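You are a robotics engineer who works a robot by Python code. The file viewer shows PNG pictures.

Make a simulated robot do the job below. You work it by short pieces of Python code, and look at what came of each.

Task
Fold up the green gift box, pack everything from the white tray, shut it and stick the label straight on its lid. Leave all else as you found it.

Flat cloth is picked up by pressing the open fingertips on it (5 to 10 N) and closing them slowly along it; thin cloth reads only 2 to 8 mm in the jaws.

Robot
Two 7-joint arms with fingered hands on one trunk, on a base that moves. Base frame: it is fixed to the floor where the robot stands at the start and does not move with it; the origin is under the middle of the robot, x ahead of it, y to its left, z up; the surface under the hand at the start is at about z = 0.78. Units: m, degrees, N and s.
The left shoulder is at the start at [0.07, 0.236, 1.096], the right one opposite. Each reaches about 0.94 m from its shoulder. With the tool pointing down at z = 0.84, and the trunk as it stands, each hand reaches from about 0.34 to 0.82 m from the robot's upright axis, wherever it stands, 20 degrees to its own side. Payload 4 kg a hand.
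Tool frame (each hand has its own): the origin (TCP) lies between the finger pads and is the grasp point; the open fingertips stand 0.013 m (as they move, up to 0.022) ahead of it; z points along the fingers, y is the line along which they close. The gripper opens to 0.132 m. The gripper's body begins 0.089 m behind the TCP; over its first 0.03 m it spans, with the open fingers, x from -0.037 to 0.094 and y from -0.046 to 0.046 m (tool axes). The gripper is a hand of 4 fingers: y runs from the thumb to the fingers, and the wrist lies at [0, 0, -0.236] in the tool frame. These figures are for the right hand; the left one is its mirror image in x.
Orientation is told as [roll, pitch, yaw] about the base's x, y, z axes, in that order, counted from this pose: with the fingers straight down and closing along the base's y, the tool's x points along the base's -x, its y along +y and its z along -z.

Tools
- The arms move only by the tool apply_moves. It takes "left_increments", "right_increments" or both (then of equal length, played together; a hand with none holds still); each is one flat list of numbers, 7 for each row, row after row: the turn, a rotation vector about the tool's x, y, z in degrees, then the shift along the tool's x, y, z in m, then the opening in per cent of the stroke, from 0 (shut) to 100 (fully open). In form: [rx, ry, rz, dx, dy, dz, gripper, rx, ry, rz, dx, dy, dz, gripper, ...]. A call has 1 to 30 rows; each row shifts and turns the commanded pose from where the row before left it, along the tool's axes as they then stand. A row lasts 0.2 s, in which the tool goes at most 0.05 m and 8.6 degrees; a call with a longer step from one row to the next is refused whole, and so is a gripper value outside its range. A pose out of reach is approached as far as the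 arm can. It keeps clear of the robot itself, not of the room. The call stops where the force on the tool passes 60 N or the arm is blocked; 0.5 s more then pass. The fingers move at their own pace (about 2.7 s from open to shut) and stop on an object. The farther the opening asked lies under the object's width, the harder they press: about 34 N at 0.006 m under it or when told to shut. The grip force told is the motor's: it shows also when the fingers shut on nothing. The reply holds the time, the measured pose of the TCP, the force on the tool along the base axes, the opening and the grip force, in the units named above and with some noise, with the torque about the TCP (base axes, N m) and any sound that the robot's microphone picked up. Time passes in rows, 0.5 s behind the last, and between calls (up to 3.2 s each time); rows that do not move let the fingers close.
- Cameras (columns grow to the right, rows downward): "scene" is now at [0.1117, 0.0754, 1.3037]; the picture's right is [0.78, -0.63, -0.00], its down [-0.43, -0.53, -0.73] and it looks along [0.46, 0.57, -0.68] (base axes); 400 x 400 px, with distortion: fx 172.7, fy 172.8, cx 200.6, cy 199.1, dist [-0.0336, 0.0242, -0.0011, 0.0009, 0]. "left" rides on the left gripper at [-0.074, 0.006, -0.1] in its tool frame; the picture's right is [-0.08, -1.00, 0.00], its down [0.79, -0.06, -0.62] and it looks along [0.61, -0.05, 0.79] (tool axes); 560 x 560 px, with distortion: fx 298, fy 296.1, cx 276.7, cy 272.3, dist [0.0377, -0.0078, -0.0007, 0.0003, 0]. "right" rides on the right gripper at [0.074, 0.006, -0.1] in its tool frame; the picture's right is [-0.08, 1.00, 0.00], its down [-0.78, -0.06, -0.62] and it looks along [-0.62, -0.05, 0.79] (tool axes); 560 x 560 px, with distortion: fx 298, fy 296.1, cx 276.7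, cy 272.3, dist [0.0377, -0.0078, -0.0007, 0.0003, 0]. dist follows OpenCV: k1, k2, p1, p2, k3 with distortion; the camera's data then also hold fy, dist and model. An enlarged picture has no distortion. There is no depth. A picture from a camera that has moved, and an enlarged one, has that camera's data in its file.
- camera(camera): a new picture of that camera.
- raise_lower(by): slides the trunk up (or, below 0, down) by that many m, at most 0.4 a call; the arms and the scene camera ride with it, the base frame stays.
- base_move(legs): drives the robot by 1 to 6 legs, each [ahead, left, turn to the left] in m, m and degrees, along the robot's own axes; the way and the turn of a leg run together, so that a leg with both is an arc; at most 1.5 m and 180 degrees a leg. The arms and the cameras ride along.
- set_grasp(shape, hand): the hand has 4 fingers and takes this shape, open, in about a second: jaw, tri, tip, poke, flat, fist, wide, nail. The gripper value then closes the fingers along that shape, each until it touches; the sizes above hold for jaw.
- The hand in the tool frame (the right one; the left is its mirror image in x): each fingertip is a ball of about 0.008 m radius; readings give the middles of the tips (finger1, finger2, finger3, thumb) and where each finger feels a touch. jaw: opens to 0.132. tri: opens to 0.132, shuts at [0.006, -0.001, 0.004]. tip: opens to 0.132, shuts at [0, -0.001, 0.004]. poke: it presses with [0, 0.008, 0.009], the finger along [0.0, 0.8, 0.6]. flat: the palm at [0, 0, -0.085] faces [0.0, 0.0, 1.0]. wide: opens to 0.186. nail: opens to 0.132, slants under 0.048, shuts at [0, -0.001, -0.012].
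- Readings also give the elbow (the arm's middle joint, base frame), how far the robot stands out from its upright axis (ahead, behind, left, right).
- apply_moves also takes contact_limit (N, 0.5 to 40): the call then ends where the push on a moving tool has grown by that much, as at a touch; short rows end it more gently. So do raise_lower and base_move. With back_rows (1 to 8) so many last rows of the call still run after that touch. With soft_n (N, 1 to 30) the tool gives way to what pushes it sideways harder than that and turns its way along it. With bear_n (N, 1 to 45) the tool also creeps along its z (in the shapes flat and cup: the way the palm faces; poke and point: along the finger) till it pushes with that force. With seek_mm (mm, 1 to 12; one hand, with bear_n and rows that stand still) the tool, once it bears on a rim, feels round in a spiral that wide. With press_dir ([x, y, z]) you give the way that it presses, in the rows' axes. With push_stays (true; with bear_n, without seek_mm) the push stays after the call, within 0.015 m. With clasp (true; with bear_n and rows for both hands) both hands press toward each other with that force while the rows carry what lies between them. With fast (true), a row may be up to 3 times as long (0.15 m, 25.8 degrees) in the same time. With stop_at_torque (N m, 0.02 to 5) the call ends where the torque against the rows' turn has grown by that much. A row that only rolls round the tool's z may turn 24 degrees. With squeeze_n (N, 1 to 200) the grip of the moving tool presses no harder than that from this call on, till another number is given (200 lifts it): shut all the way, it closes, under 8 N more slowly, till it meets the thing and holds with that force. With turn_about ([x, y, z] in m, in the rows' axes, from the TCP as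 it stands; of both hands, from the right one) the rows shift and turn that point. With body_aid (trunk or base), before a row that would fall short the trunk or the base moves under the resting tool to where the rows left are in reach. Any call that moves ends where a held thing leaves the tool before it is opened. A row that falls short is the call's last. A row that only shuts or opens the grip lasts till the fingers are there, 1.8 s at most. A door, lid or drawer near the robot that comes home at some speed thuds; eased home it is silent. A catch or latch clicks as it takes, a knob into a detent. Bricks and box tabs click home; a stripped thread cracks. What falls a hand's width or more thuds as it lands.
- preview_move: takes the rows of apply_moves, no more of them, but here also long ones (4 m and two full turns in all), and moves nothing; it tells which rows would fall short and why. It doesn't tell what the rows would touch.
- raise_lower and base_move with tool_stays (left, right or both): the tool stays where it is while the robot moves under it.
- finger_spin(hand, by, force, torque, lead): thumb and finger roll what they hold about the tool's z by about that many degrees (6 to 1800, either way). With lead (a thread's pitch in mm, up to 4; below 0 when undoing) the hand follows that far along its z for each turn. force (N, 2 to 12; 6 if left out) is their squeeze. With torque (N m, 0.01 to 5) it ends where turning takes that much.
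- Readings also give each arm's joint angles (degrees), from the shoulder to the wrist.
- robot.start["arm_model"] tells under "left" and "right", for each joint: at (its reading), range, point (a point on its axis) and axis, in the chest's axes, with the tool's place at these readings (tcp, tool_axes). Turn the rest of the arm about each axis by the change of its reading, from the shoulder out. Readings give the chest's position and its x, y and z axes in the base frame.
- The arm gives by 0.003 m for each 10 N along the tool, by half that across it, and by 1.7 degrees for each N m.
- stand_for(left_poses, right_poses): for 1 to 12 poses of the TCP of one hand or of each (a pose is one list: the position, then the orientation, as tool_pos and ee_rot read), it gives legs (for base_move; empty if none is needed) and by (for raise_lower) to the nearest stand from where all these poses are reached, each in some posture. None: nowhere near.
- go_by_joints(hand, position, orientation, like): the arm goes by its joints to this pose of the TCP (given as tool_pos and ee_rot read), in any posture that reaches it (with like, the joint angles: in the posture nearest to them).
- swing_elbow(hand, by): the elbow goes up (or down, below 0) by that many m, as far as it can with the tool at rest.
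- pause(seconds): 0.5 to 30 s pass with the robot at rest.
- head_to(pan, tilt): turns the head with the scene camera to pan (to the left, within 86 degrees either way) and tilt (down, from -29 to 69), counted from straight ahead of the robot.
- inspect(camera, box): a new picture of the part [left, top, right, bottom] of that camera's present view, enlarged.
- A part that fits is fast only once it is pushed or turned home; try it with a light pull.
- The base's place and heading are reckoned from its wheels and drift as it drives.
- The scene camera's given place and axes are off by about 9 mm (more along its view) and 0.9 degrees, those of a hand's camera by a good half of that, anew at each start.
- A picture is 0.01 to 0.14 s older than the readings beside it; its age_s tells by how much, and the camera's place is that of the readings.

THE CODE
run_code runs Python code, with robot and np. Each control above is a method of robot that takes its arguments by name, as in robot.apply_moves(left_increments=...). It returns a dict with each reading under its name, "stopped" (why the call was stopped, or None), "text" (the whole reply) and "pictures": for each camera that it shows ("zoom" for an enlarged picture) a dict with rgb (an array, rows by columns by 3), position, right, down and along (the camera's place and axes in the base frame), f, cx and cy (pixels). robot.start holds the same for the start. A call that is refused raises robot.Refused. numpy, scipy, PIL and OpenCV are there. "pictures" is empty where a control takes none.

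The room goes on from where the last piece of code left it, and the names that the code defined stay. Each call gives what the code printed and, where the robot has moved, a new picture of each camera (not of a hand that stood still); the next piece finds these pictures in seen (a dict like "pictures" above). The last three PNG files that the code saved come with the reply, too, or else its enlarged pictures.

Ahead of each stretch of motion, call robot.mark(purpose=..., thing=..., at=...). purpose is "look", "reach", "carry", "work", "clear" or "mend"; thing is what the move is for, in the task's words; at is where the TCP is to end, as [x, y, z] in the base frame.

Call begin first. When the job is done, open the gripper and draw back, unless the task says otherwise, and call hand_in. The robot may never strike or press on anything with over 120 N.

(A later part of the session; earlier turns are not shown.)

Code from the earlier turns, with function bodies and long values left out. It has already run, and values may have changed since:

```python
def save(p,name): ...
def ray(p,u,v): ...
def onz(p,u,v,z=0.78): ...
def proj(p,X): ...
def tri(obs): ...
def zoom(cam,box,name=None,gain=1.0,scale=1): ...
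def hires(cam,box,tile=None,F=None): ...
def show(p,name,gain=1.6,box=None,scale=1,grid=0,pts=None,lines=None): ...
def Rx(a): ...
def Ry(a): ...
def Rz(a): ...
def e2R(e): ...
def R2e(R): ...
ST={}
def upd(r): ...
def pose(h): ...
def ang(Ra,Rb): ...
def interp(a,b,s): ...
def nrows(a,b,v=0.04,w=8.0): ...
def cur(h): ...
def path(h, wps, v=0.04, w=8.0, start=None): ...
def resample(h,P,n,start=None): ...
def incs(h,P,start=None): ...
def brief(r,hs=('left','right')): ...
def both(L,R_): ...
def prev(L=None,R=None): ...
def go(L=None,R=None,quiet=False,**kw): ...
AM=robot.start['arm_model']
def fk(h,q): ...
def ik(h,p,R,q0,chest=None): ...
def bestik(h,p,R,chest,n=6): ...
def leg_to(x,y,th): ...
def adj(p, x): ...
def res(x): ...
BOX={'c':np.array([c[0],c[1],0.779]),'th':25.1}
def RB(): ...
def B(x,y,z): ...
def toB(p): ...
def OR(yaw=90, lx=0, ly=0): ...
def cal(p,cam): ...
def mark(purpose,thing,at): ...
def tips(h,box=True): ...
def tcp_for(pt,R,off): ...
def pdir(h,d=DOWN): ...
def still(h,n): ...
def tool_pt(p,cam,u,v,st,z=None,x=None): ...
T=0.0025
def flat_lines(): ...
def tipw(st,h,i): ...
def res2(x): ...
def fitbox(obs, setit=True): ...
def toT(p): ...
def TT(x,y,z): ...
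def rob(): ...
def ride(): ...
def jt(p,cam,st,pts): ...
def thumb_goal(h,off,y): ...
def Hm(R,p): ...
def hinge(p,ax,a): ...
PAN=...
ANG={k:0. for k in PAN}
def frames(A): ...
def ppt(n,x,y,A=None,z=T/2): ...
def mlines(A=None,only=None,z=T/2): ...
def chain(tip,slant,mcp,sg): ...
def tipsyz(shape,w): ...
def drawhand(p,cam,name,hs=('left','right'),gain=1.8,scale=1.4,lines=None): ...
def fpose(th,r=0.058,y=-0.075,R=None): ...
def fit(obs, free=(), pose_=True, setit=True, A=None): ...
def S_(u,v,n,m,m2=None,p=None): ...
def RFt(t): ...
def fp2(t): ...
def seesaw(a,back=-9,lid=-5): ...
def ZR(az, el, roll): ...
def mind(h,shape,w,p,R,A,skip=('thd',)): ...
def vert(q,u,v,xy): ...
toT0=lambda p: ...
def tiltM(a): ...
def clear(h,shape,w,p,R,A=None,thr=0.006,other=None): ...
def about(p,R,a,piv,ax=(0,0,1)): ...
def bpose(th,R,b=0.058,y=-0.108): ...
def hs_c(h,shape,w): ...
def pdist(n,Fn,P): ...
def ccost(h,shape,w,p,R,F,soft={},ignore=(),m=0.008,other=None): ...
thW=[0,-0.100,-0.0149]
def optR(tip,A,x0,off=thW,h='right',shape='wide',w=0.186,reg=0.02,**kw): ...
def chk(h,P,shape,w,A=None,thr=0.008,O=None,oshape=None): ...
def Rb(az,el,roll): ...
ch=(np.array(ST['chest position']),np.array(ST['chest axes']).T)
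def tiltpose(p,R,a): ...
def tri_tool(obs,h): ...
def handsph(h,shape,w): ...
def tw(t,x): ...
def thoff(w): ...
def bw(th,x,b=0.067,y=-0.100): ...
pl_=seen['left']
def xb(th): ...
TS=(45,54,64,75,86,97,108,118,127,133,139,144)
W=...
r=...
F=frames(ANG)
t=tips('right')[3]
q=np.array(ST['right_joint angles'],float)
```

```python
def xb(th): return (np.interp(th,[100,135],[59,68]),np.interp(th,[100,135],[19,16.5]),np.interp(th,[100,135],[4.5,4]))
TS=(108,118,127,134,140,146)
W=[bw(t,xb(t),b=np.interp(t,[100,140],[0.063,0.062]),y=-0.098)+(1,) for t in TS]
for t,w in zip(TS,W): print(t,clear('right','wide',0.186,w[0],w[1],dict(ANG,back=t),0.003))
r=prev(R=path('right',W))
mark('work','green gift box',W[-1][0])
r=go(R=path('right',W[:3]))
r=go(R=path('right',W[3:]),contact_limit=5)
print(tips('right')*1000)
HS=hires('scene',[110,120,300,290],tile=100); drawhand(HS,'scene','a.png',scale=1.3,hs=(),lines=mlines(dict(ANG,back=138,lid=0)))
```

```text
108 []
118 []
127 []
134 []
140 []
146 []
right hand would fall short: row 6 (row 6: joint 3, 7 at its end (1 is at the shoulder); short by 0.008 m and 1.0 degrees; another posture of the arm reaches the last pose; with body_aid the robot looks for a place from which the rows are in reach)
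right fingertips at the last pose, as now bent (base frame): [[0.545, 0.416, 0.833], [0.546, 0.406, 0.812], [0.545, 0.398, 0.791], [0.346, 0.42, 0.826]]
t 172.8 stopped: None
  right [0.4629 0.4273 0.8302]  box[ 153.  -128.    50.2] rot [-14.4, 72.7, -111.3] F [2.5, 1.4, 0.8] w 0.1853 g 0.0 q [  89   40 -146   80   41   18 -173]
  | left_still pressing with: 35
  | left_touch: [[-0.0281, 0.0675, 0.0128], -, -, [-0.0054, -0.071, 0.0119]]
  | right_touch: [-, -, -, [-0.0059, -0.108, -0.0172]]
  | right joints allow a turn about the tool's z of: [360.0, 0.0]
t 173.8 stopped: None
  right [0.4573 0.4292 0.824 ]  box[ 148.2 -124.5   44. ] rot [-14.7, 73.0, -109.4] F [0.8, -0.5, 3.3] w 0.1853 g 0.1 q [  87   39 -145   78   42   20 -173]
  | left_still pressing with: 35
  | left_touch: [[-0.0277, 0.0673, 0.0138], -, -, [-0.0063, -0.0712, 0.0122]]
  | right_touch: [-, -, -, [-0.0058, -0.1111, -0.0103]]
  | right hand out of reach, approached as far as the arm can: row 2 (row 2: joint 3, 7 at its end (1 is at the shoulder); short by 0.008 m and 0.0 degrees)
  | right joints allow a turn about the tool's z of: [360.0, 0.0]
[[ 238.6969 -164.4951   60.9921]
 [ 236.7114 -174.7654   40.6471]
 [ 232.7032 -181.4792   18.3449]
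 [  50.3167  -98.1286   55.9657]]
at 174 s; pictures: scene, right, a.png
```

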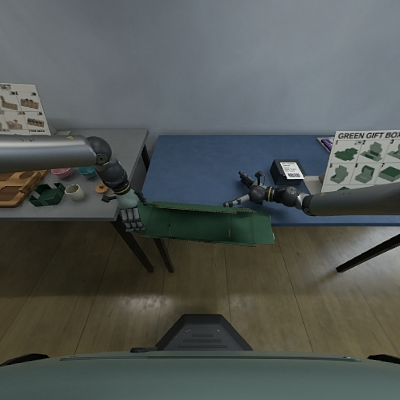

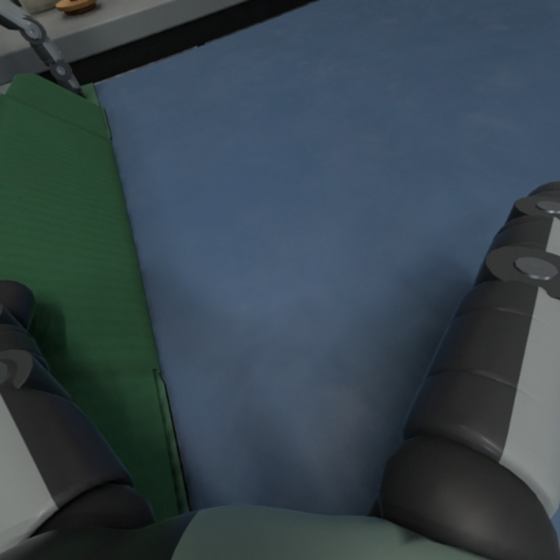

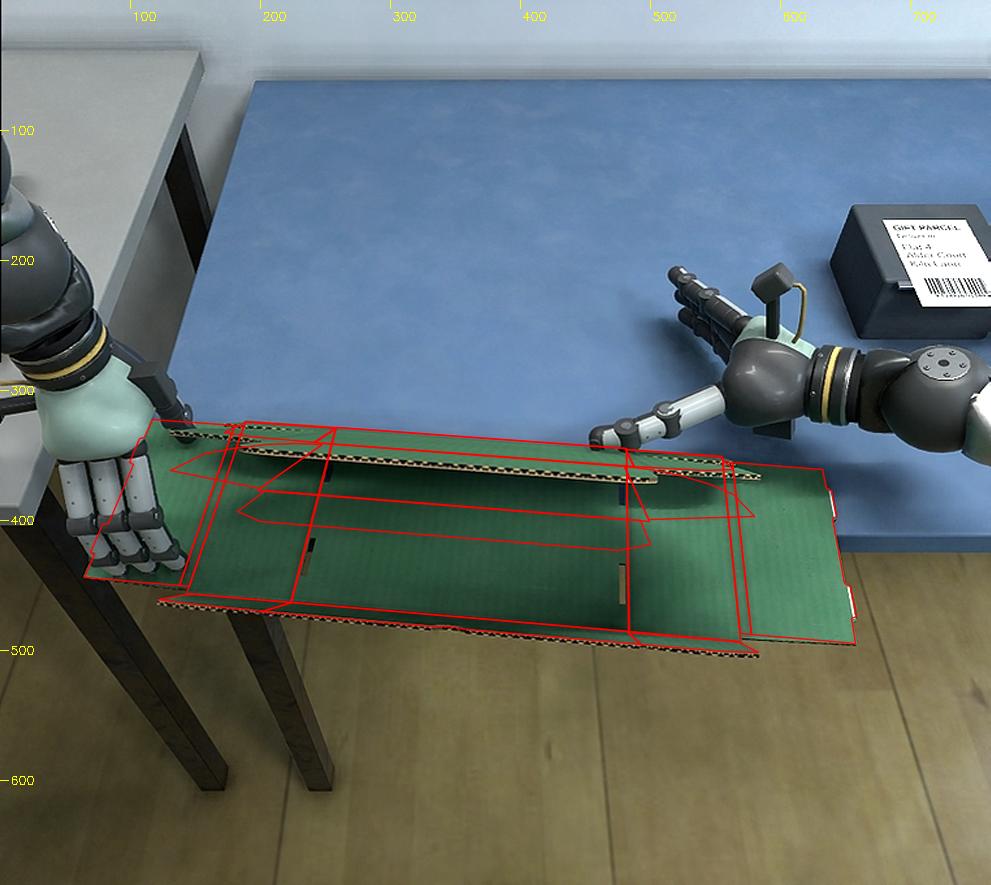

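```python
q=np.array(ST['right_joint angles'],float); best=[]
for az in (72,78,84):
  for el in (12,15,18):
    for roll in (1,3):
        R=ZR(az,el,roll); p=tcp_for(B(0.043,-0.097,0.0445),R,thW); qq,e1,e2=ik('right',p,R,q); print(az,el,roll,np.round(qq),round(e1+e2,1),clear('right','wide',0.186,p,R,dict(ANG,back=143),0.004))
```

```text
72 12 1 [  82.   35. -146.   70.   51.   24. -172.] 0.0 ['back~thd -0', 'table~blk -1']
72 12 3 [  81.   36. -143.   70.   49.   25. -172.] 0.0 ['back~thd -0', 'table~blk -4']
72 15 1 [  85.   35. -147.   71.   48.   24. -172.] 1.6 ['back~thd -0']
72 15 3 [  84.   36. -146.   72.   46.   24. -172.] 0.0 ['back~thd -0', 'table~blk 2']
72 18 1 [  86.   36. -147.   73.   44.   25. -172.] 3.9 ['back~thd -0']
72 18 3 [  87.   36. -147.   74.   43.   23. -172.] 1.2 ['back~thd -0', 'table~f3d 4']
78 12 1 [  78.   34. -139.   63.   49.   34. -171.] 0.0 ['back~thd -0', 'table~blk -1']
78 12 3 [  78.   34. -139.   62.   49.   34. -170.] 0.0 ['back~thd -0', 'table~blk -4']
78 15 1 [  82.   34. -143.   66.   47.   32. -172.] 0.0 ['back~thd -0']
78 15 3 [  81.   34. -142.   65.   46.   33. -171.] 0.0 ['back~thd -0', 'table~blk 2']
78 18 1 [  85.   33. -146.   68.   45.   31. -172.] 0.0 ['back~thd -0']
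78 18 3 [  84.   34. -144.   68.   43.   31. -171.] 0.0 ['back~thd -0', 'table~f3d 4']
84 12 1 [  75.   31. -133.   55.   49.   44. -170.] 0.0 ['back~thd -0', 'table~blk -1']
84 12 3 [  74.   31. -132.   54.   48.   45. -169.] 0.0 ['back~thd -0', 'table~blk -4']
84 15 1 [  78.   31. -138.   57.   47.   42. -170.] 0.0 ['back~thd -0']
84 15 3 [  78.   31. -137.   57.   46.   42. -169.] 0.0 ['back~thd -0', 'table~blk 2']
84 18 1 [  82.   31. -141.   60.   45.   40. -171.] 0.0 ['back~thd -0']
84 18 3 [  81.   31. -141.   60.   44.   40. -169.] 0.0 ['back~thd -0', 'table~f3d 4']
at 174 s; pictures: none, as the robot has not moved
```

```python
R=ZR(78,17,1.5); p=tcp_for(B(0.043,-0.097,0.0445),R,thW)
mark('work','green gift box',p)
r=go(R=path('right',[(p,R,100,3)]),contact_limit=6)
print(tips('right')[3]*1000)
def xb(th): return (np.interp(th,[55,135],[64,76]),np.interp(th,[55,135],[19,17]),1.5)
TS=(130,118,105,92,80,68,58)
W=[bw(t,xb(t),b=0.063,y=-0.098)+(1,) for t in TS]
for t,w in zip(TS,W): print(t,clear('right','wide',0.186,w[0],w[1],dict(ANG,back=max(t,68)),0.003))
mark('clear','green gift box',W[-1][0])
r=go(R=path('right',W))
HS=hires('scene',[110,90,300,280],tile=100); drawhand(HS,'scene','a.png',scale=1.3,hs=(),lines=mlines(dict(ANG,back=70,lid=0)))
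pl_=robot.camera(camera='left')['pictures']['left']; drawhand(pl_,'left','b.png',hs=(),lines=mlines(dict(ANG,back=70,lid=0),only=['back','front','floor']),gain=2.2)
```

```text
t 175.3 stopped: stopped in row 3 (right hand): the force on the tool changed by as much as was asked; the commanded pose now lies on the row's line, as far along as the tool got
  right [0.4517 0.4401 0.8227]  box[ 146.2 -112.4   42.7] rot [-11.1, 72.8, -98.4] F [3.2, 0.4, 1.9] w 0.1853 g 0.0 q [  85   36 -144   71   43   29 -172]
  | left_still pressing with: 35
  | left_touch: [[-0.028, 0.0679, 0.0135], -, -, [-0.0057, -0.0714, 0.0126]]
  | right_touch: [-, -, -, [-0.0068, -0.1101, -0.0098]]
  | right joints allow a turn about the tool's z of: [360.0, 0.0]
  | stopped in row 3 (right hand): the force on the tool changed by as much as was asked; the commanded pose now lies on the row's line, as far along as the tool got
[ 45.5266 -99.0161  53.0312]
130 []
118 []
105 []
92 []
80 []
68 []
58 []
t 177.9 stopped: None
  right [0.5311 0.45   0.8195]  box[ 224.8 -127.2   39.5] rot [-2.8, 71.6, -100.9] F [1.1, 0.2, -0.7] w 0.1853 g 0.1 q [  82   33 -139   60   39   24 -168]
  | left_still pressing with: 35
  | left_touch: [[-0.0279, 0.0672, 0.0131], -, -, [-0.0059, -0.0713, 0.0118]]
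  | right joints allow a turn about the tool's z of: [360.0, -10.0]
at 178 s; pictures: scene, right, a.png, b.png
```

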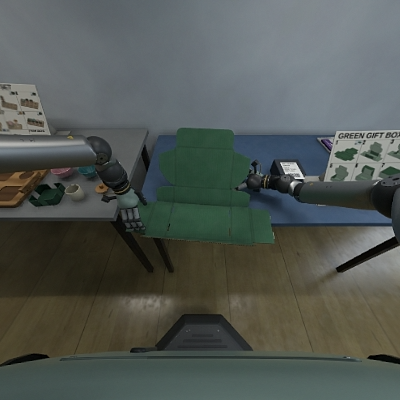

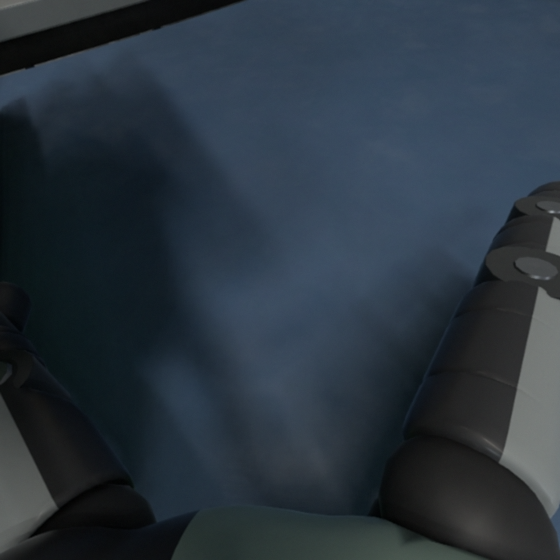

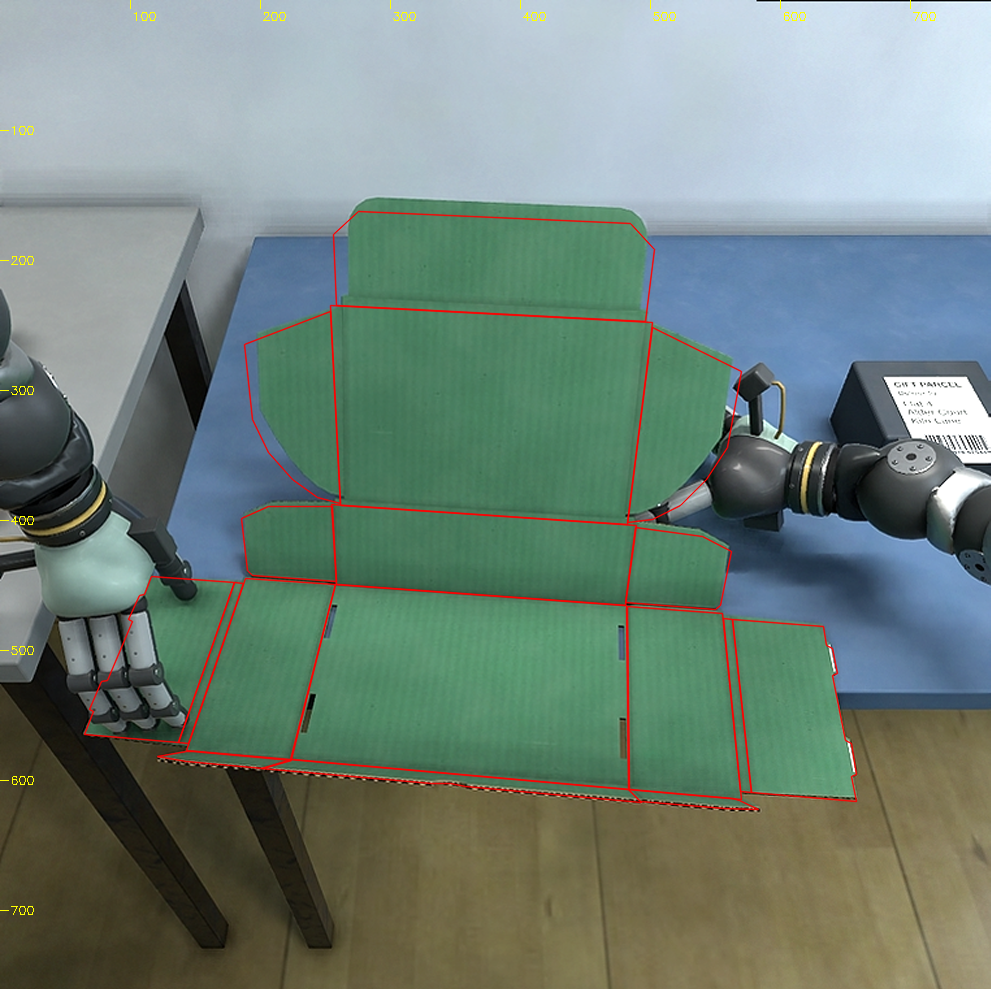

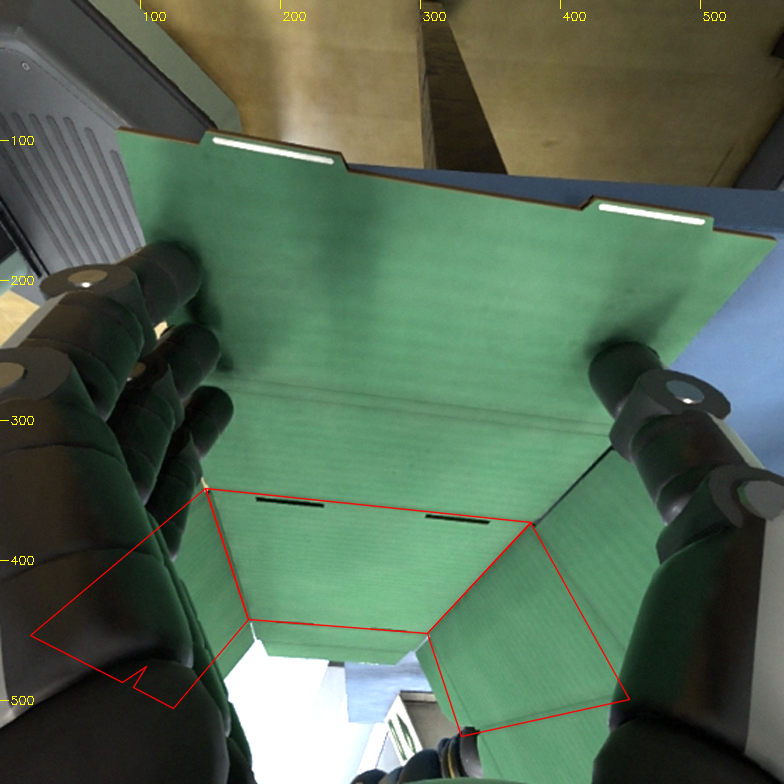

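```python
k=1.3; ANG.update(back=66,lid=-8)
fit([S_(856,800,'inR',(-.0775,-.285)),S_(823,627,'inR',(.0775,-.285)),S_(627,605,'floor',(.0836,-.124)),S_(335,584,'floor',(.0836,.124)),S_(343,497,'lid',(.16,.116)),S_(628,515,'lid',(.16,-.116)),S_(646,312,'lid',(.321,-.116)),S_(341,296,'lid',(.321,.116)),S_(490,203,'tuck',(.386,.05),(.386,-.05)),S_(257,333,'wingL',(.289,.183)),S_(729,546,'ebR',(.142,-.201)),S_(600,797,'front',(-.16,.1,T/2),(-.16,-.1,T/2)),S_(85,734,'inL',(-.0775,.285)),(pl_,'left',(534/1.4,525/1.4),'floor',(.0836,.124)),(pl_,'left',(467/1.4,729/1.4),'lid',(.16,-.116)),(pl_,'left',(207/1.4,489/1.4),'floor',(-.0836,.124))],free=['back','lid','front','ebR','tuck'])
def earpt(n,phi,a,b,r=0.0098,A=None):
    Ax=dict(A or ANG); Ax[n]=phi; sx=1 if n[1]=='b' else -1; sy=1 if n[2]=='L' else -1
    return B(*ppt(n,sx*(.0836+b),sy*(.123+a),Ax,z=-r)),Ax
q=np.array(ST['right_joint angles'],float); W=[]
PH=(-8,12,32,52,72,92,110,124,136)
for ph_ in PH:
    t,Ax=earpt('ebR',ph_,0.064,np.interp(ph_,[0,70,135],[0.05,0.034,0.028]),A=dict(ANG,back=ANG['back']+np.interp(ph_,[0,30,90,135],[0,4,0,-2])))
    R=ZR(np.interp(ph_,[0,135],[56,70]),np.interp(ph_,[0,135],[24,22]),3); p=tcp_for(t,R,thW); q,e1,e2=ik('right',p,R,q); W.append((p,R,100,1))
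    print(ph_,np.round(toB(t)*1000),clear('right','wide',0.186,p,R,Ax,0.005),np.round(q),round(e1+e2,1))
```

```text
moved [0.6 0.1] turned -0.2 table [  14. -274.] -5.5 {'back': 63.3, 'lid': -3.5, 'front': 58.1, 'ebR': -3.1, 'tuck': 1.3} res [0.1, 1.7, 0.9, 1.5, 2.6, 4.0, 2.0, 0.6, 5.5, 1.4, 0.0, 0.0, 2.4, 0.8, 3.9, 0.8]
-8 [ 124. -185.   37.] ['ebR~thd -2', 'table~f3d -3', 'disp~f3p 15', 'label~palm 17'] [  88.   43. -145.   70.   34.   19. -169.] 0.0
12 [ 101. -188.   45.] ['ebR~thd 0'] [  91.   46. -147.   76.   34.   19. -171.] 0.0
32 [  78. -183.   50.] ['ebR~thd 0'] [  92.   47. -147.   78.   34.   21. -172.] 4.8
52 [  59. -171.   54.] ['ebR~thd 1'] [  92.   47. -147.   80.   35.   23. -172.] 8.7
72 [  46. -153.   57.] ['ebR~thd 1'] [  92.   46. -147.   81.   35.   23. -172.] 10.8
92 [  41. -132.   59.] ['ebR~thd 1'] [  93.   44. -147.   82.   35.   22. -172.] 10.6
110 [  41. -111.   58.] ['ebR~thd 1'] [  92.   41. -147.   81.   35.   21. -172.] 8.5
124 [ 45. -96.  55.] ['ebR~thd 1'] [  92.   38. -147.   80.   36.   21. -172.] 5.7
136 [ 51. -85.  51.] ['ebR~thd 1'] [  91.   36. -147.   78.   36.   20. -172.] 2.6
at 178 s; pictures: none, as the robot has not moved
```

```python
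def ikpen(h,p,R,q):
    rg=np.array(AM[h]['range'],float); qq,e1,e2=ik(h,p,R,q); return e1+3*e2,qq
q=np.array(ST['right_joint angles'],float); W=[]; xs=[]
prevx=np.array([66,24,2.])
for ph_ in PH:
    t,Ax=earpt('ebR',ph_,0.062,np.interp(ph_,[0,70,135],[0.056,0.036,0.028]),A=dict(ANG,back=ANG['back']+np.interp(ph_,[0,30,90,135],[0,4,0,-1])))
    F=frames(Ax); best=None
    for daz in (-6,0,6):
        for de in (-3,0,3):
            for dr in (-2,0,2):
                x=prevx+[daz,de,dr]; R=ZR(*x); p=tcp_for(t,R,thW); c=ccost('right','wide',0.186,p,R,F,ignore=('thd',),m=0.005)+0.01*np.sum((x-prevx)**2)
                if best is not None and c>best[0]: continue
                e,qq=ikpen('right',p,R,q); c+=e*e*3+0.5*max(0,-170.5-qq[6])
                if best is None or c<best[0]: best=(c,x,p,R,qq,e)
    c,prevx,p,R,q,e=best; W.append((p,R,100,1)); xs.append(prevx)
    print(ph_,np.round(toB(t)*1000),prevx,clear('right','wide',0.186,p,R,Ax,0.005),np.round(q),round(e,1))
```

```text
-8 [ 126. -183.   42.] [60. 21.  2.] ['ebR~thd -1', 'label~palm 10'] [  84.   41. -142.   63.   39.   26. -168.] 0.0
12 [ 104. -186.   50.] [60. 18.  2.] ['ebR~thd 0'] [  85.   45. -143.   69.   41.   24. -170.] 0.0
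32 [  80. -181.   54.] [66. 18.  4.] ['ebR~thd 1'] [  85.   44. -143.   69.   42.   29. -170.] 0.0
52 [  62. -170.   56.] [72. 18.  4.] ['ebR~thd 1'] [  85.   42. -144.   68.   43.   34. -170.] 0.0
72 [  49. -153.   57.] [78. 18.  4.] ['ebR~thd 1'] [  85.   39. -143.   66.   44.   38. -170.] 0.0
92 [  43. -132.   59.] [78. 18.  6.] ['ebR~thd 1'] [  85.   39. -143.   69.   42.   35. -170.] 0.0
110 [  43. -112.   57.] [78. 15.  4.] ['ebR~thd 1'] [  83.   37. -141.   68.   45.   34. -171.] 0.0
124 [ 46. -97.  54.] [78. 15.  4.] ['ebR~thd 1'] [  82.   35. -140.   66.   44.   33. -171.] 0.0
136 [ 51. -86.  50.] [72. 15.  2.] ['ebR~thd 1'] [  85.   35. -145.   72.   46.   23. -172.] 0.0
at 178 s; pictures: none, as the robot has not moved
```

```python
W[0]=(W[0][0]+[0,0,0.003],W[0][1],100,3)
PR=path('right',W[:7]); r=prev(R=path('right',W))
mark('work','green gift box',W[-1][0])
r=go(R=PR)
r=go(R=path('right',W[7:]),contact_limit=2.5)
print(tips('right')[3]*1000)
Ax=dict(ANG,ebR=134)
HS=hires('scene',[150,140,300,280],tile=75); drawhand(HS,'scene','a.png',scale=1.2,hs=(),lines=mlines(Ax,only=['ebR','back','floor']))
```

```text
every row is in reach
right fingertips at the last pose, as now bent (base frame): [[0.553, 0.447, 0.843], [0.555, 0.437, 0.822], [0.555, 0.429, 0.8], [0.352, 0.435, 0.831]]
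t 180.2 stopped: None
  right [0.452  0.4317 0.8266]  box[ 143.7 -120.1   46.6] rot [-15.6, 74.2, -99.8] F [0.3, -0.2, 0.1] w 0.1853 g 0.1 q [  82   38 -140   67   44   36 -171]
  | left_still pressing with: 35
  | left_touch: [[-0.0282, 0.0655, 0.0133], -, -, [-0.0058, -0.0699, 0.0124]]
  | right_touch: [-, -, -, [0.0017, -0.102, -0.008]]
  | right joints allow a turn about the tool's z of: [360.0, 0.0]
t 181.7 stopped: None
  right [0.4542 0.4481 0.823 ]  box[ 150.8 -105.2   43. ] rot [-7.0, 74.8, -98.2] F [0.1, -1.1, 0.6] w 0.1847 g 0.0 q [  85   36 -144   73   45   23 -173]
  | left_still pressing with: 35
  | left_touch: [[-0.0278, 0.066, 0.0128], -, -, [-0.0063, -0.0701, 0.0122]]
  | right_touch: [-, -, -, [-0.0016, -0.101, -0.0086]]
  | right joints allow a turn about the tool's z of: [360.0, 0.0]
[ 48.0046 -87.5256  51.138 ]
at 182 s; pictures: scene, right, a.png
```

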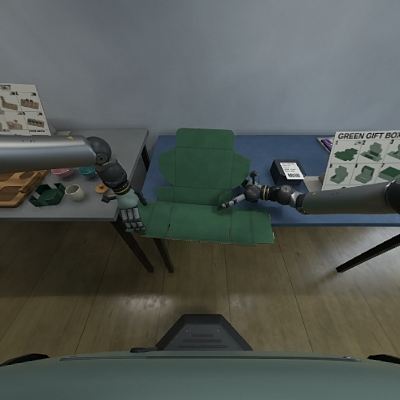

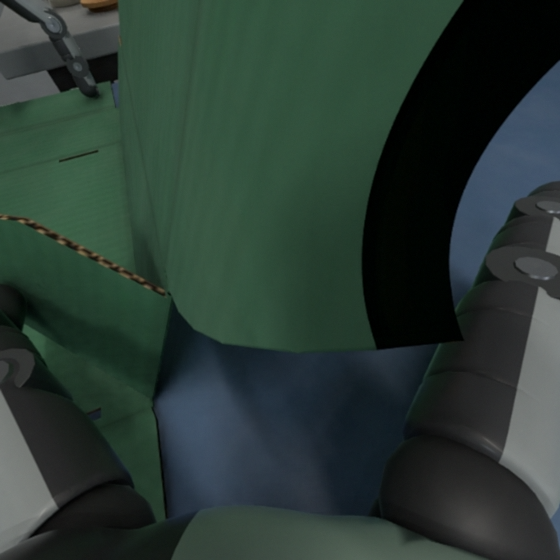

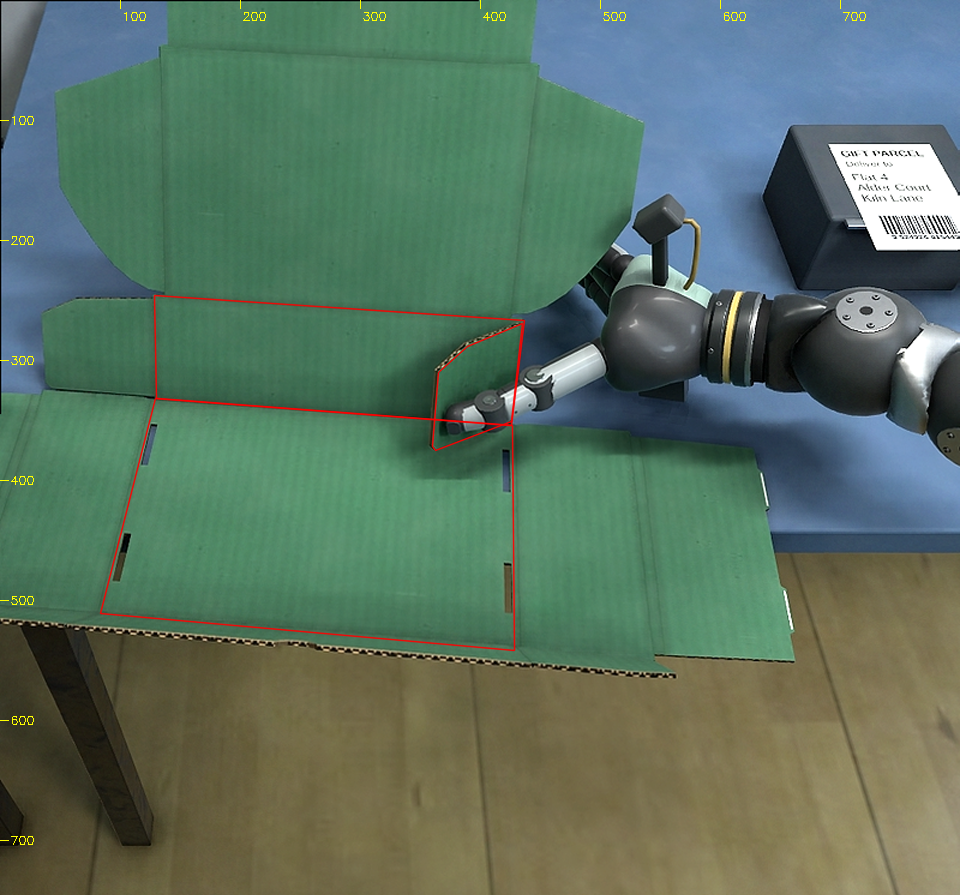

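```python
ANG['ebR']=71
def wallpt(n,th,b,y,r=0.0098,A=None):
    Ax=dict(A or ANG); Ax[n]=th; sx=1 if n=='back' else -1
    return B(*ppt(n,sx*(.0836+b),y,Ax,z=-r)),Ax
lp=('left','wide',0.108)+pose('left')
q=np.array([100,25,-120,110,-65,0,-90.])
def Rfw(th): return OR(np.interp(th,[55,135],[146,150]),np.interp(th,[55,135],[14,8]),np.interp(th,[55,135],[-6,-4]))
for th in (50,60,75,90,105,120,136):
    t,Ax=wallpt('front',th,0.06,0.03); Ax['front']=max(th,58); R=Rfw(th); p=tcp_for(t,R,thW); qq,e=bestik('right',p,R,ch,3)
    print(th,np.round(toB(p)*1000),clear('right','wide',0.186,p,R,Ax,0.006,lp),qq,e)
A2=dict(ANG,front=72)
def Rfe(ph_): return OR(np.interp(ph_,[0,90,135],[150,172,178]),np.interp(ph_,[0,135],[8,6]),0)
for ph_ in (-12,10,32,54,76,98,118,136):
    t,Ax=earpt('efR',ph_,0.062,np.interp(ph_,[0,70,135],[0.045,0.034,0.028]),A=A2); Ax['efR']=max(0,ph_); R=Rfe(ph_); p=tcp_for(t,R,thW); qq,e=bestik('right',p,R,ch,3)
    print(ph_,np.round(toB(t)*1000),clear('right','wide',0.186,p,R,Ax,0.006,lp),qq,e)
```

```text
50 [-183.  -54.   21.] [] [ 110   -8 -120  128  -67   -8   -9] 0.0
60 [-176.  -54.   28.] ['front~thd 0'] [ 111   -6 -120  127  -66   -7  -11] 0.0
75 [-162.  -55.   38.] ['front~thd 0'] [ 113   -3 -120  126  -65   -4  -16] 0.0
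90 [-146.  -56.   44.] ['front~thd 1'] [ 113    0 -120  125  -64   -3  -22] 0.0
105 [-129.  -56.   45.] ['front~thd 1'] [ 113    2 -120  122  -64   -1  -27] 0.0
120 [-112.  -57.   42.] ['front~thd 1'] [ 111    4 -120  119  -63    0  -33] 0.0
136 [-96. -57.  35.] ['front~thd 1'] [ 109    6 -121  116  -63    0  -38] 0.0
-12 [-120. -181.   37.] [] [  83   57 -100  144  -84  -23  -58] 0.4
10 [ -97. -186.   43.] ['efR~thd 0'] [ 104   55 -122  140  -70  -19  -65] 0.0
32 [ -74. -181.   47.] ['efR~thd 0'] [ 105   54 -121  135  -69  -15  -75] 0.0
54 [ -53. -168.   49.] ['efR~thd 0'] [ 106   51 -121  130  -69  -11  -83] 0.0
76 [ -39. -149.   51.] ['efR~thd 0'] [ 106   47 -120  125  -68   -8  -88] 0.0
98 [ -33. -125.   51.] ['efR~thd 1'] [ 106   42 -120  121  -67   -6  -91] 0.0
118 [ -36. -104.   48.] ['efR~thd 1'] [ 106   38 -120  119  -66   -5  -92] 0.0
136 [-44. -86.  44.] ['efR~thd 1'] [ 105   35 -120  119  -65   -5  -91] 0.0
at 182 s; pictures: none, as the robot has not moved
```

```python
p,R,g=cur('right'); t0=tips('right',False)[3]
Rg=Rfw(50); tg,_=wallpt('front',48,0.06,0.03)
def TP(t,R,off=thW): return tcp_for(t,R,off)
def slR(Ra,Rb,s): return interp((np.zeros(3),Ra,0),(np.zeros(3),Rb,0),s)[1]
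print(ang(R,Rg))
R1=ZR(66,22,4); R2=slR(R1,Rg,0.35); R3=slR(R1,Rg,0.75)
W=[(TP(B(0.04,-0.165,0.06),R1),R1,100,3),(TP(B(-0.02,-0.165,0.125),R2),R2,100,6),(TP(B(-0.125,-0.07,0.125),R3),R3,100,6),(TP(B(-0.165,0.02,0.07),Rg),Rg,100,4),(TP(tg,Rg),Rg,100,1)]
PR=path('right',W); print(len(PR)); chk('right',PR,'wide',0.186,thr=0.01); r=prev(R=PR)
```

```text
114.38845962601341
20
right 0 ['ebR~thm -9']
right 1 ['ebR~thd -9']
right 2 ['ebR~thd 8']
right 3 ['ebR~thd 7']
right hand would fall short: row 1, 2, 3, 4, 5, 15 (row 1: joint 3, 7 at its end (1 is at the shoulder); short by 0.011 m and 1.0 degrees; another posture of the arm reaches the last pose; with body_aid the robot looks for a place from which the rows are in reach)
right fingertips at the last pose, as now bent (base frame): [[0.109, 0.296, 0.807], [0.086, 0.3, 0.805], [0.064, 0.306, 0.8], [0.143, 0.495, 0.82]]
at 182 s; pictures: scene
```

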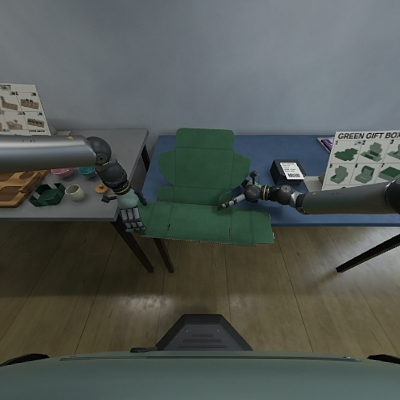

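```python
R1=ZR(78,19,8); R2=slR(R1,Rg,0.4); R3=slR(R1,Rg,0.85)
W=[(TP(B(0.04,-0.165,0.066),R1),R1,100,3),(TP(B(-0.01,-0.15,0.13),R2),R2,100,6),(TP(B(-0.10,-0.04,0.125),R3),R3,100,6),(TP(B(-0.155,0.025,0.085),Rg),Rg,100,3),(TP(tg,Rg),Rg,100,2)]
PR=path('right',W); print(len(PR)); chk('right',PR,'wide',0.186,thr=0.01); r=prev(R=PR)
```

```text
21
right 0 ['ebR~thm -9']
right 1 ['ebR~thd -9']
right 2 ['ebR~thd 7', 'table~f3d 9']
right 3 ['ebR~thd 7']
right 19 ['front~thd 9']
right hand would fall short: row 15, 16 (row 15: joint 4, 5 at its end (1 is at the shoulder); short by 0.01 m and 2.0 degrees; another posture of the arm reaches the last pose; with body_aid the robot looks for a place from which the rows are in reach)
right fingertips at the last pose, as now bent (base frame): [[0.109, 0.296, 0.807], [0.086, 0.3, 0.804], [0.064, 0.306, 0.799], [0.143, 0.495, 0.82]]
at 182 s; pictures: scene
```

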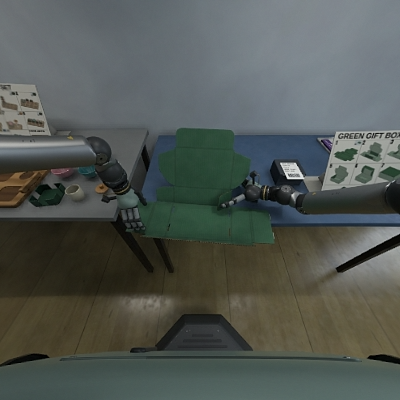

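```python
def Rfw(th): return OR(np.interp(th,[55,135],[146,150]),np.interp(th,[55,135],[10,7]),np.interp(th,[55,135],[-6,-4]))
Rg=Rfw(50); R2=slR(R1,Rg,0.4); R3=slR(R1,Rg,0.92)
W=[(TP(B(0.04,-0.165,0.068),R1),R1,100,3),(TP(B(0.0,-0.15,0.125),R2),R2,100,6),(TP(B(-0.07,-0.02,0.10),R3),R3,100,7),(TP(B(-0.145,0.03,0.088),Rg),Rg,100,2),(TP(tg+RB()@np.array([-0.012,0,0.012]),Rg),Rg,100,1),(TP(tg,Rg),Rg,100,1)]
PR=path('right',W); print(len(PR)); chk('right',PR,'wide',0.186,thr=0.01); r=prev(R=PR)
for th in (58,70): t,Ax=wallpt('front',th,0.06,0.03); print(clear('right','wide',0.186,TP(t,Rfw(th)),Rfw(th),Ax))
if 'every row' in r['text']:
    mark('reach','green gift box',PR[-1][0])
    r=go(R=PR); print(tips('right')[3]*1000)
    HS=hires('scene',[110,110,300,290],tile=100); drawhand(HS,'scene','a.png',scale=1.3,hs=(),lines=mlines())
```

```text
22
right 0 ['ebR~thm -9']
right 1 ['ebR~thd -9']
right 2 ['ebR~thd 7']
right 3 ['ebR~thd 6']
every row is in reach
right fingertips at the last pose, as now bent (base frame): [[0.108, 0.296, 0.813], [0.085, 0.3, 0.812], [0.063, 0.305, 0.809], [0.143, 0.495, 0.82]]
['front~thd 0']
['front~thd 0']
t 186.9 stopped: None
  right [0.1167 0.3966 0.8006]  box[-186.5  -52.3   20.6] rot [-0.8, 11.7, 163.0] F [-0.6, -0.5, 0.3] w 0.1844 g 0.0 q [ 108   -3 -119  126  -67   -6  -14]
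  | left_still pressing with: 35
  | left_touch: [[-0.0277, 0.0649, 0.0134], -, -, [-0.0057, -0.0697, 0.0134]]
  | right joints allow a turn about the tool's z of: [190.0, -160.0]
[-131.0564   33.9041   37.8289]
at 187 s; pictures: scene, right, a.png
```

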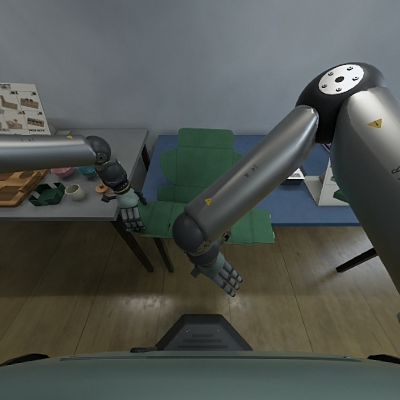

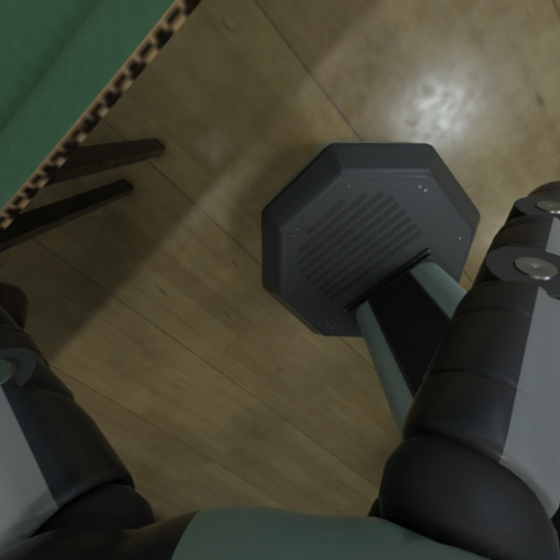

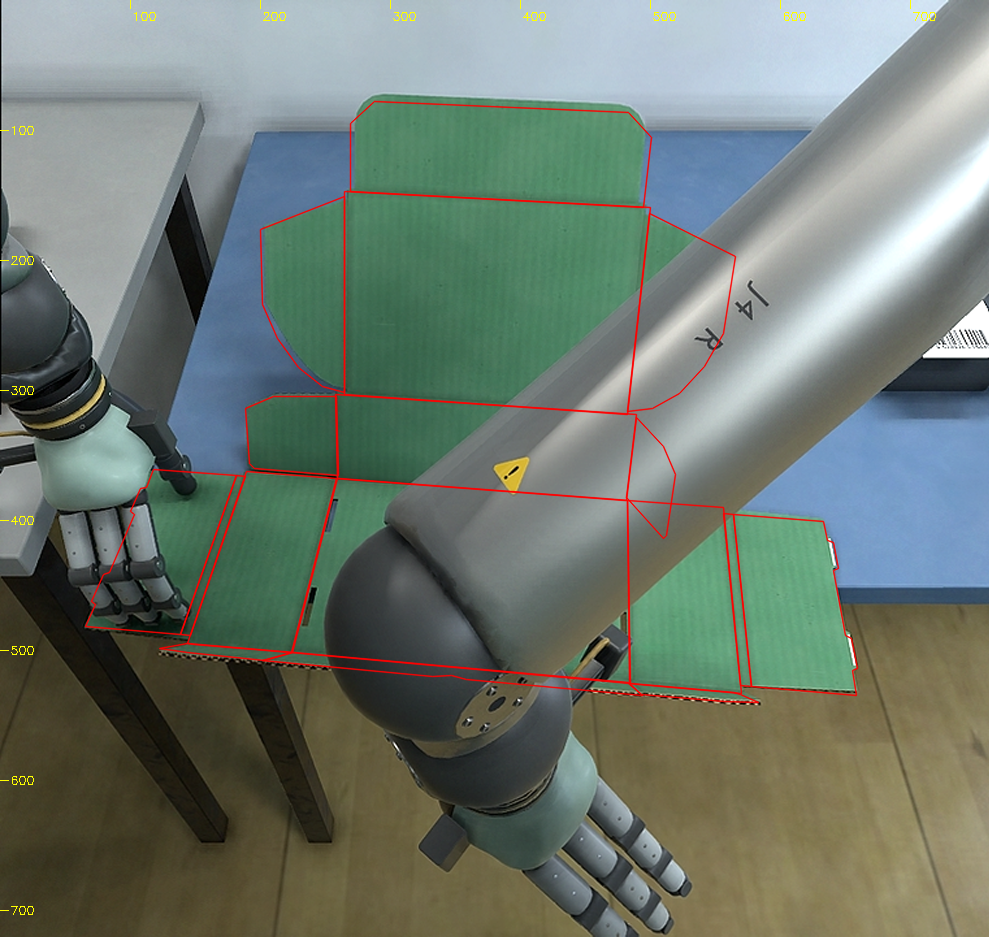

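```python
def fw(th,b=0.06,y=0.03): t,_=wallpt('front',th,b,y); R=Rfw(th); return (TP(t,R),R,100,1)
mark('work','green gift box',fw(140)[0])
r=go(R=path('right',[fw(t) for t in (58,68,80,92,104,116,126)]))
r=go(R=path('right',[fw(t) for t in (133,139,145)]),contact_limit=5)
print(tips('right')[3]*1000)
pl_=robot.camera(camera='left')['pictures']['left']; drawhand(pl_,'left','b.png',hs=(),lines=mlines(dict(ANG,front=135),only=['back','front','floor','ebR']),gain=2.2)
```

```text
t 188.8 stopped: None
  right [0.1941 0.4146 0.8233]  box[-107.3  -58.5   43.3] rot [-0.2, 8.7, 167.0] F [-2.3, -1.4, 0.0] w 0.1852 g 0.0 q [ 110    7 -120  118  -64    1  -37]
  | left_still pressing with: 35
  | left_touch: [[-0.028, 0.0645, 0.0128], -, -, [-0.0067, -0.0702, 0.0135]]
  | right_touch: [-, -, -, [0.0062, -0.1127, -0.0116]]
  | right joints allow a turn about the tool's z of: [210.0, -140.0]
t 190.4 stopped: stopped in row 3 (right hand): the force on the tool changed by as much as was asked; the commanded pose now lies on the row's line, as far along as the tool got
  right [0.2065 0.4217 0.8142]  box[-93.3 -55.5  34.2] rot [-1.0, 7.9, 167.6] F [-1.2, -1.8, 3.3] w 0.1852 g 0.1 q [ 109    7 -121  115  -62    0  -40]
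  | left_still pressing with: 35
  | left_touch: [[-0.0283, 0.0657, 0.0125], -, -, [-0.0054, -0.0701, 0.0124]]
  | right_touch: [-, -, -, [0.006, -0.1121, -0.011]]
  | right joints allow a turn about the tool's z of: [210.0, -140.0]
  | stopped in row 3 (right hand): the force on the tool changed by as much as was asked; the commanded pose now lies on the row's line, as far along as the tool got
[-44.102   34.4189  52.1474]
at 190 s; pictures: scene, right, b.png
```

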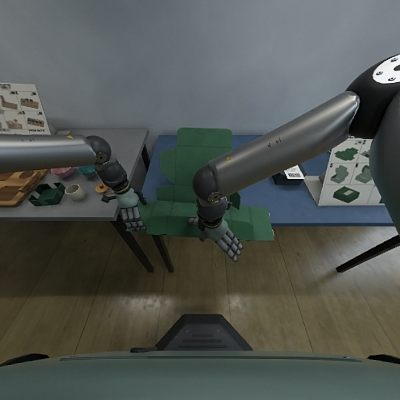

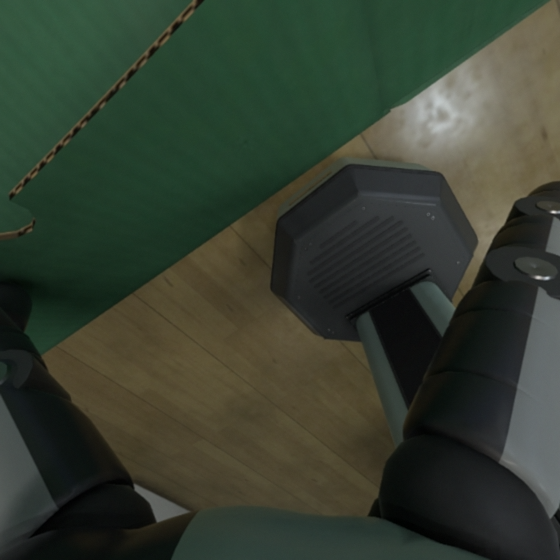

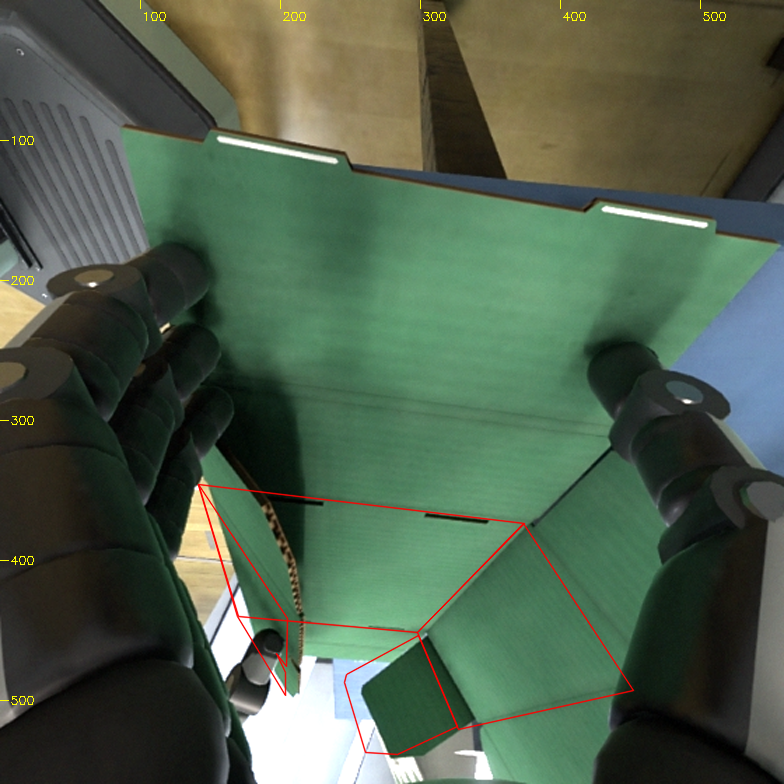

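```python
import inspect as _i
print(BOX,ANG)
print(PAN)
print(tips('right'),tips('left'))
HS=hires('scene',[110,110,300,290],tile=100); drawhand(HS,'scene','a.png',scale=1.3,hs=(),lines=mlines())
```

```text
{'c': array([0.2787, 0.5028, 0.78  ]), 'th': np.float64(17.58310257466717)} {'floor': 0.0, 'front': np.float64(58.07294057729727), 'back': np.float64(63.281575675073455), 'lid': np.float64(-3.5143005098138436), 'tuck': np.float64(1.3150291746829899), 'efL': 0.0, 'ebL': 0.0, 'outL': 0.0, 'spL': 0.0, 'inL': 0.0, 'wingL': 0.0, 'efR': 0.0, 'ebR': 71, 'outR': 0.0, 'spR': 0.0, 'inR': 0.0, 'wingR': 0.0}
{'floor': (None, None, None, [(-0.0836, -0.124), (-0.0836, 0.124), (0.0836, 0.124), (0.0836, -0.124)]), 'front': ('floor', (-0.0836, 0), (0, 1, 0), [(-0.0836, -0.1235), (-0.16, -0.1235), (-0.16, -0.011), (-0.149, 0), (-0.16, 0.011), (-0.16, 0.1235), (-0.0836, 0.1235)]), 'back': ('floor', (0.0836, 0), (0, -1, 0), [(0.0836, -0.1235), (0.16, -0.1235), (0.16, 0.1235), (0.0836, 0.1235)]), 'lid': ('back', (0.16, 0), (0, -1, 0), [(0.16, -0.116), (0.321, -0.116), (0.321, 0.116), (0.16, 0.116)]), 'tuck': ('lid', (0.321, 0), (0, -1, 0), [(0.321, -0.111), (0.37, -0.111), (0.386, -0.093), (0.386, 0.093), (0.37, 0.111), (0.321, 0.111)]), 'efL': ('front', (0, 0.123), (1, 0, 0), [(-0.0865, 0.123), (-0.0865, 0.197), (-0.091, 0.201), (-0.142, 0.201), (-0.154, 0.1765), (-0.158, 0.123)]), 'ebL': ('back', (0, 0.123), (1, 0, 0), [(0.0865, 0.123), (0.0865, 0.197), (0.091, 0.201), (0.142, 0.201), (0.154, 0.1765), (0.158, 0.123)]), 'outL': ('floor', (0, 0.1245), (1, 0, 0), [(-0.0836, 0.1245), (-0.0836, 0.2037), (0.0836, 0.2037), (0.0836, 0.1245)]), 'spL': ('outL', (0, 0.2037), (1, 0, 0), [(-0.0775, 0.2037), (-0.0775, 0.2115), (0.0775, 0.2115), (0.0775, 0.2037)]), 'inL': ('spL', (0, 0.2115), (1, 0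, 0), [(-0.0775, 0.2115), (-0.0775, 0.285), (-0.058, 0.285), (-0.056, 0.289), (-0.031, 0.289), (-0.029, 0.285), (0.029, 0.285), (0.031, 0.289), (0.056, 0.289), (0.058, 0.285), (0.0775, 0.285), (0.0775, 0.2115)]), 'wingL': ('lid', (0, 0.116), (1, 0, 0), [(0.162, 0.116), (0.166, 0.135), (0.18, 0.155), (0.203, 0.172), (0.23, 0.183), (0.289, 0.183), (0.317, 0.116)]), 'efR': ('front', (0, -0.123), (-1, 0, 0), [(-0.0865, -0.123), (-0.0865, -0.197), (-0.091, -0.201), (-0.142, -0.201), (-0.154, -0.1765), (-0.158, -0.123)]), 'ebR': ('back', (0, -0.123), (-1, 0, 0), [(0.0865, -0.123), (0.0865, -0.197), (0.091, -0.201), (0.142, -0.201), (0.154, -0.1765), (0.158, -0.123)]), 'outR': ('floor', (0, -0.1245), (-1, 0, 0), [(-0.0836, -0.1245), (-0.0836, -0.2037), (0.0836, -0.2037), (0.0836, -0.1245)]), 'spR': ('outR', (0, -0.2037), (-1, 0, 0), [(-0.0775, -0.2037), (-0.0775, -0.2115), (0.0775, -0.2115), (0.0775, -0.2037)]), 'inR': ('spR', (0, -0.2115), (-1, 0, 0), [(-0.0775, -0.2115), (-0.0775, -0.285), (-0.058, -0.285), (-0.056, -0.289), (-0.031, -0.289), (-0.029, -0.285), (0.029, -0.285), (0.031, -0.289), (0.056, -0.289), (0.058, -0.285), (0.0775, -0.285), (0.0775, -0.2115)]), 'wingR': ('lid', (0, -0.116), (-1, 0, 0), [(0.162, -0.116), (0.166, -0.135), (0.18, -0.155), (0.203, -0.172), (0.23, -0.183), (0.289, -0.183), (0.317, -0.116)])}
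[[-0.1232 -0.1509  0.0438]
 [-0.1446 -0.1429  0.0447]
 [-0.1653 -0.1317  0.0426]
 [-0.0441  0.0344  0.0521]] [[-0.0673  0.2531  0.0121]
 [-0.067   0.2311  0.0156]
 [-0.0641  0.208   0.0189]
 [ 0.0586  0.2461  0.0131]]
at 190 s; pictures: a.png
```

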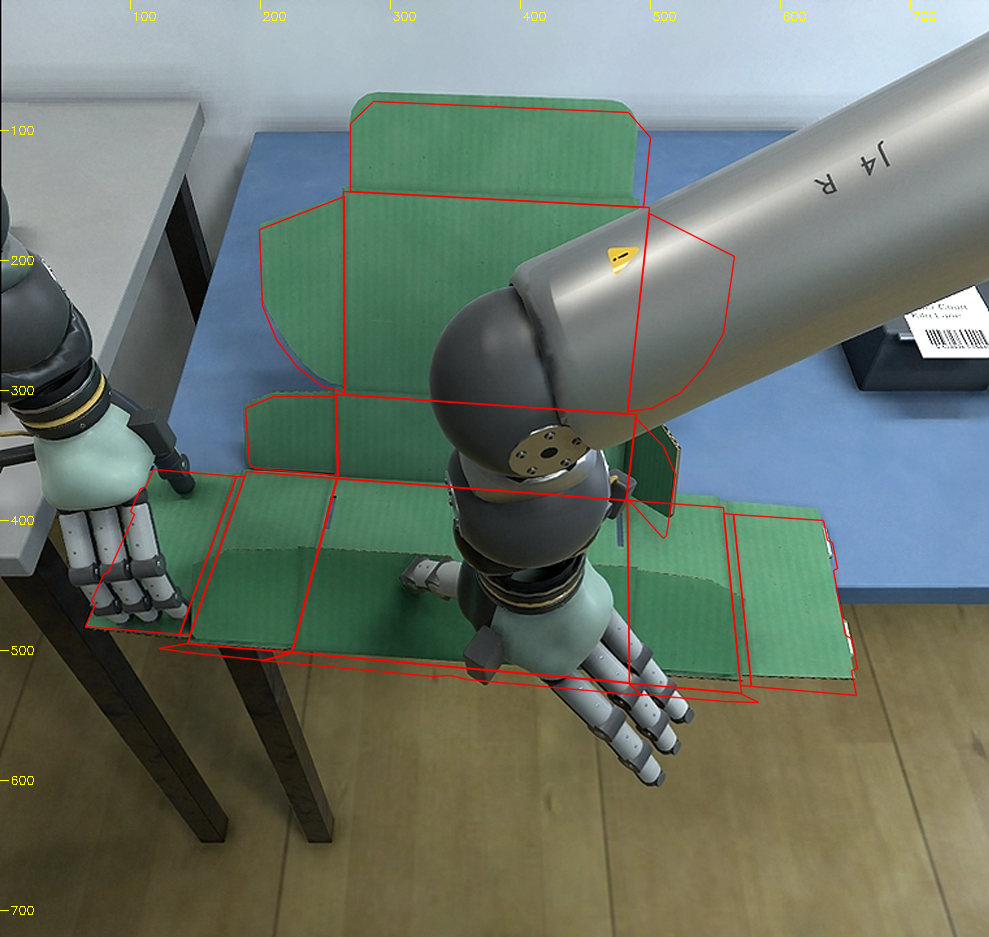

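```python
P=path('right',[fw(t) for t in (127,118,109,100,91,82,73,64,57)])
print(len(P)); print(prev(None,P))
mark('work','green gift box: front wall',P[-1][0])
r=go(R=P)
print(tips('right'),tips('left'))
HS=hires('scene',[110,110,300,290],tile=100); ANG['front']=72; drawhand(HS,'scene','a.png',scale=1.3,hs=(),lines=mlines())
```

```text
9
every row is in reach
right fingertips at the last pose, as now bent (base frame): [[0.115, 0.297, 0.823], [0.092, 0.301, 0.823], [0.07, 0.307, 0.819], [0.152, 0.495, 0.825]]
{'stopped': None, 'text': 'every row is in reach\nright fingertips at the last pose, as now bent (base frame): [[0.115, 0.297, 0.823], [0.092, 0.301, 0.823], [0.07, 0.307, 0.819], [0.152, 0.495, 0.825]]', 'every row is in reach': '', 'right fingertips at the last pose, as now bent (base frame)': [[0.115, 0.297, 0.823], [0.092, 0.301, 0.823], [0.07, 0.307, 0.819], [0.152, 0.495, 0.825]], 'pictures': {}}
t 193.3 stopped: None
  right [0.126  0.3971 0.8098]  box[-177.5  -54.6   29.8] rot [0.4, 11.6, 162.8] F [0.1, -0.3, 0.2] w 0.185 g 0.1 q [ 108   -2 -117  126  -69   -4  -16]
  | left_still pressing with: 35
  | left_touch: [[-0.0282, 0.0654, 0.0128], -, -, [-0.0059, -0.0694, 0.0127]]
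  | right joints allow a turn about the tool's z of: [190.0, -160.0]
[[-0.2161 -0.1464  0.0431]
 [-0.2367 -0.1365  0.0427]
 [-0.2562 -0.1237  0.039 ]
 [-0.1221  0.0317  0.0459]] [[-0.0693  0.2554  0.0121]
 [-0.0683  0.2327  0.0156]
 [-0.0653  0.2095  0.0189]
 [ 0.057   0.2472  0.013 ]]
at 193 s; pictures: scene, right, a.png
```

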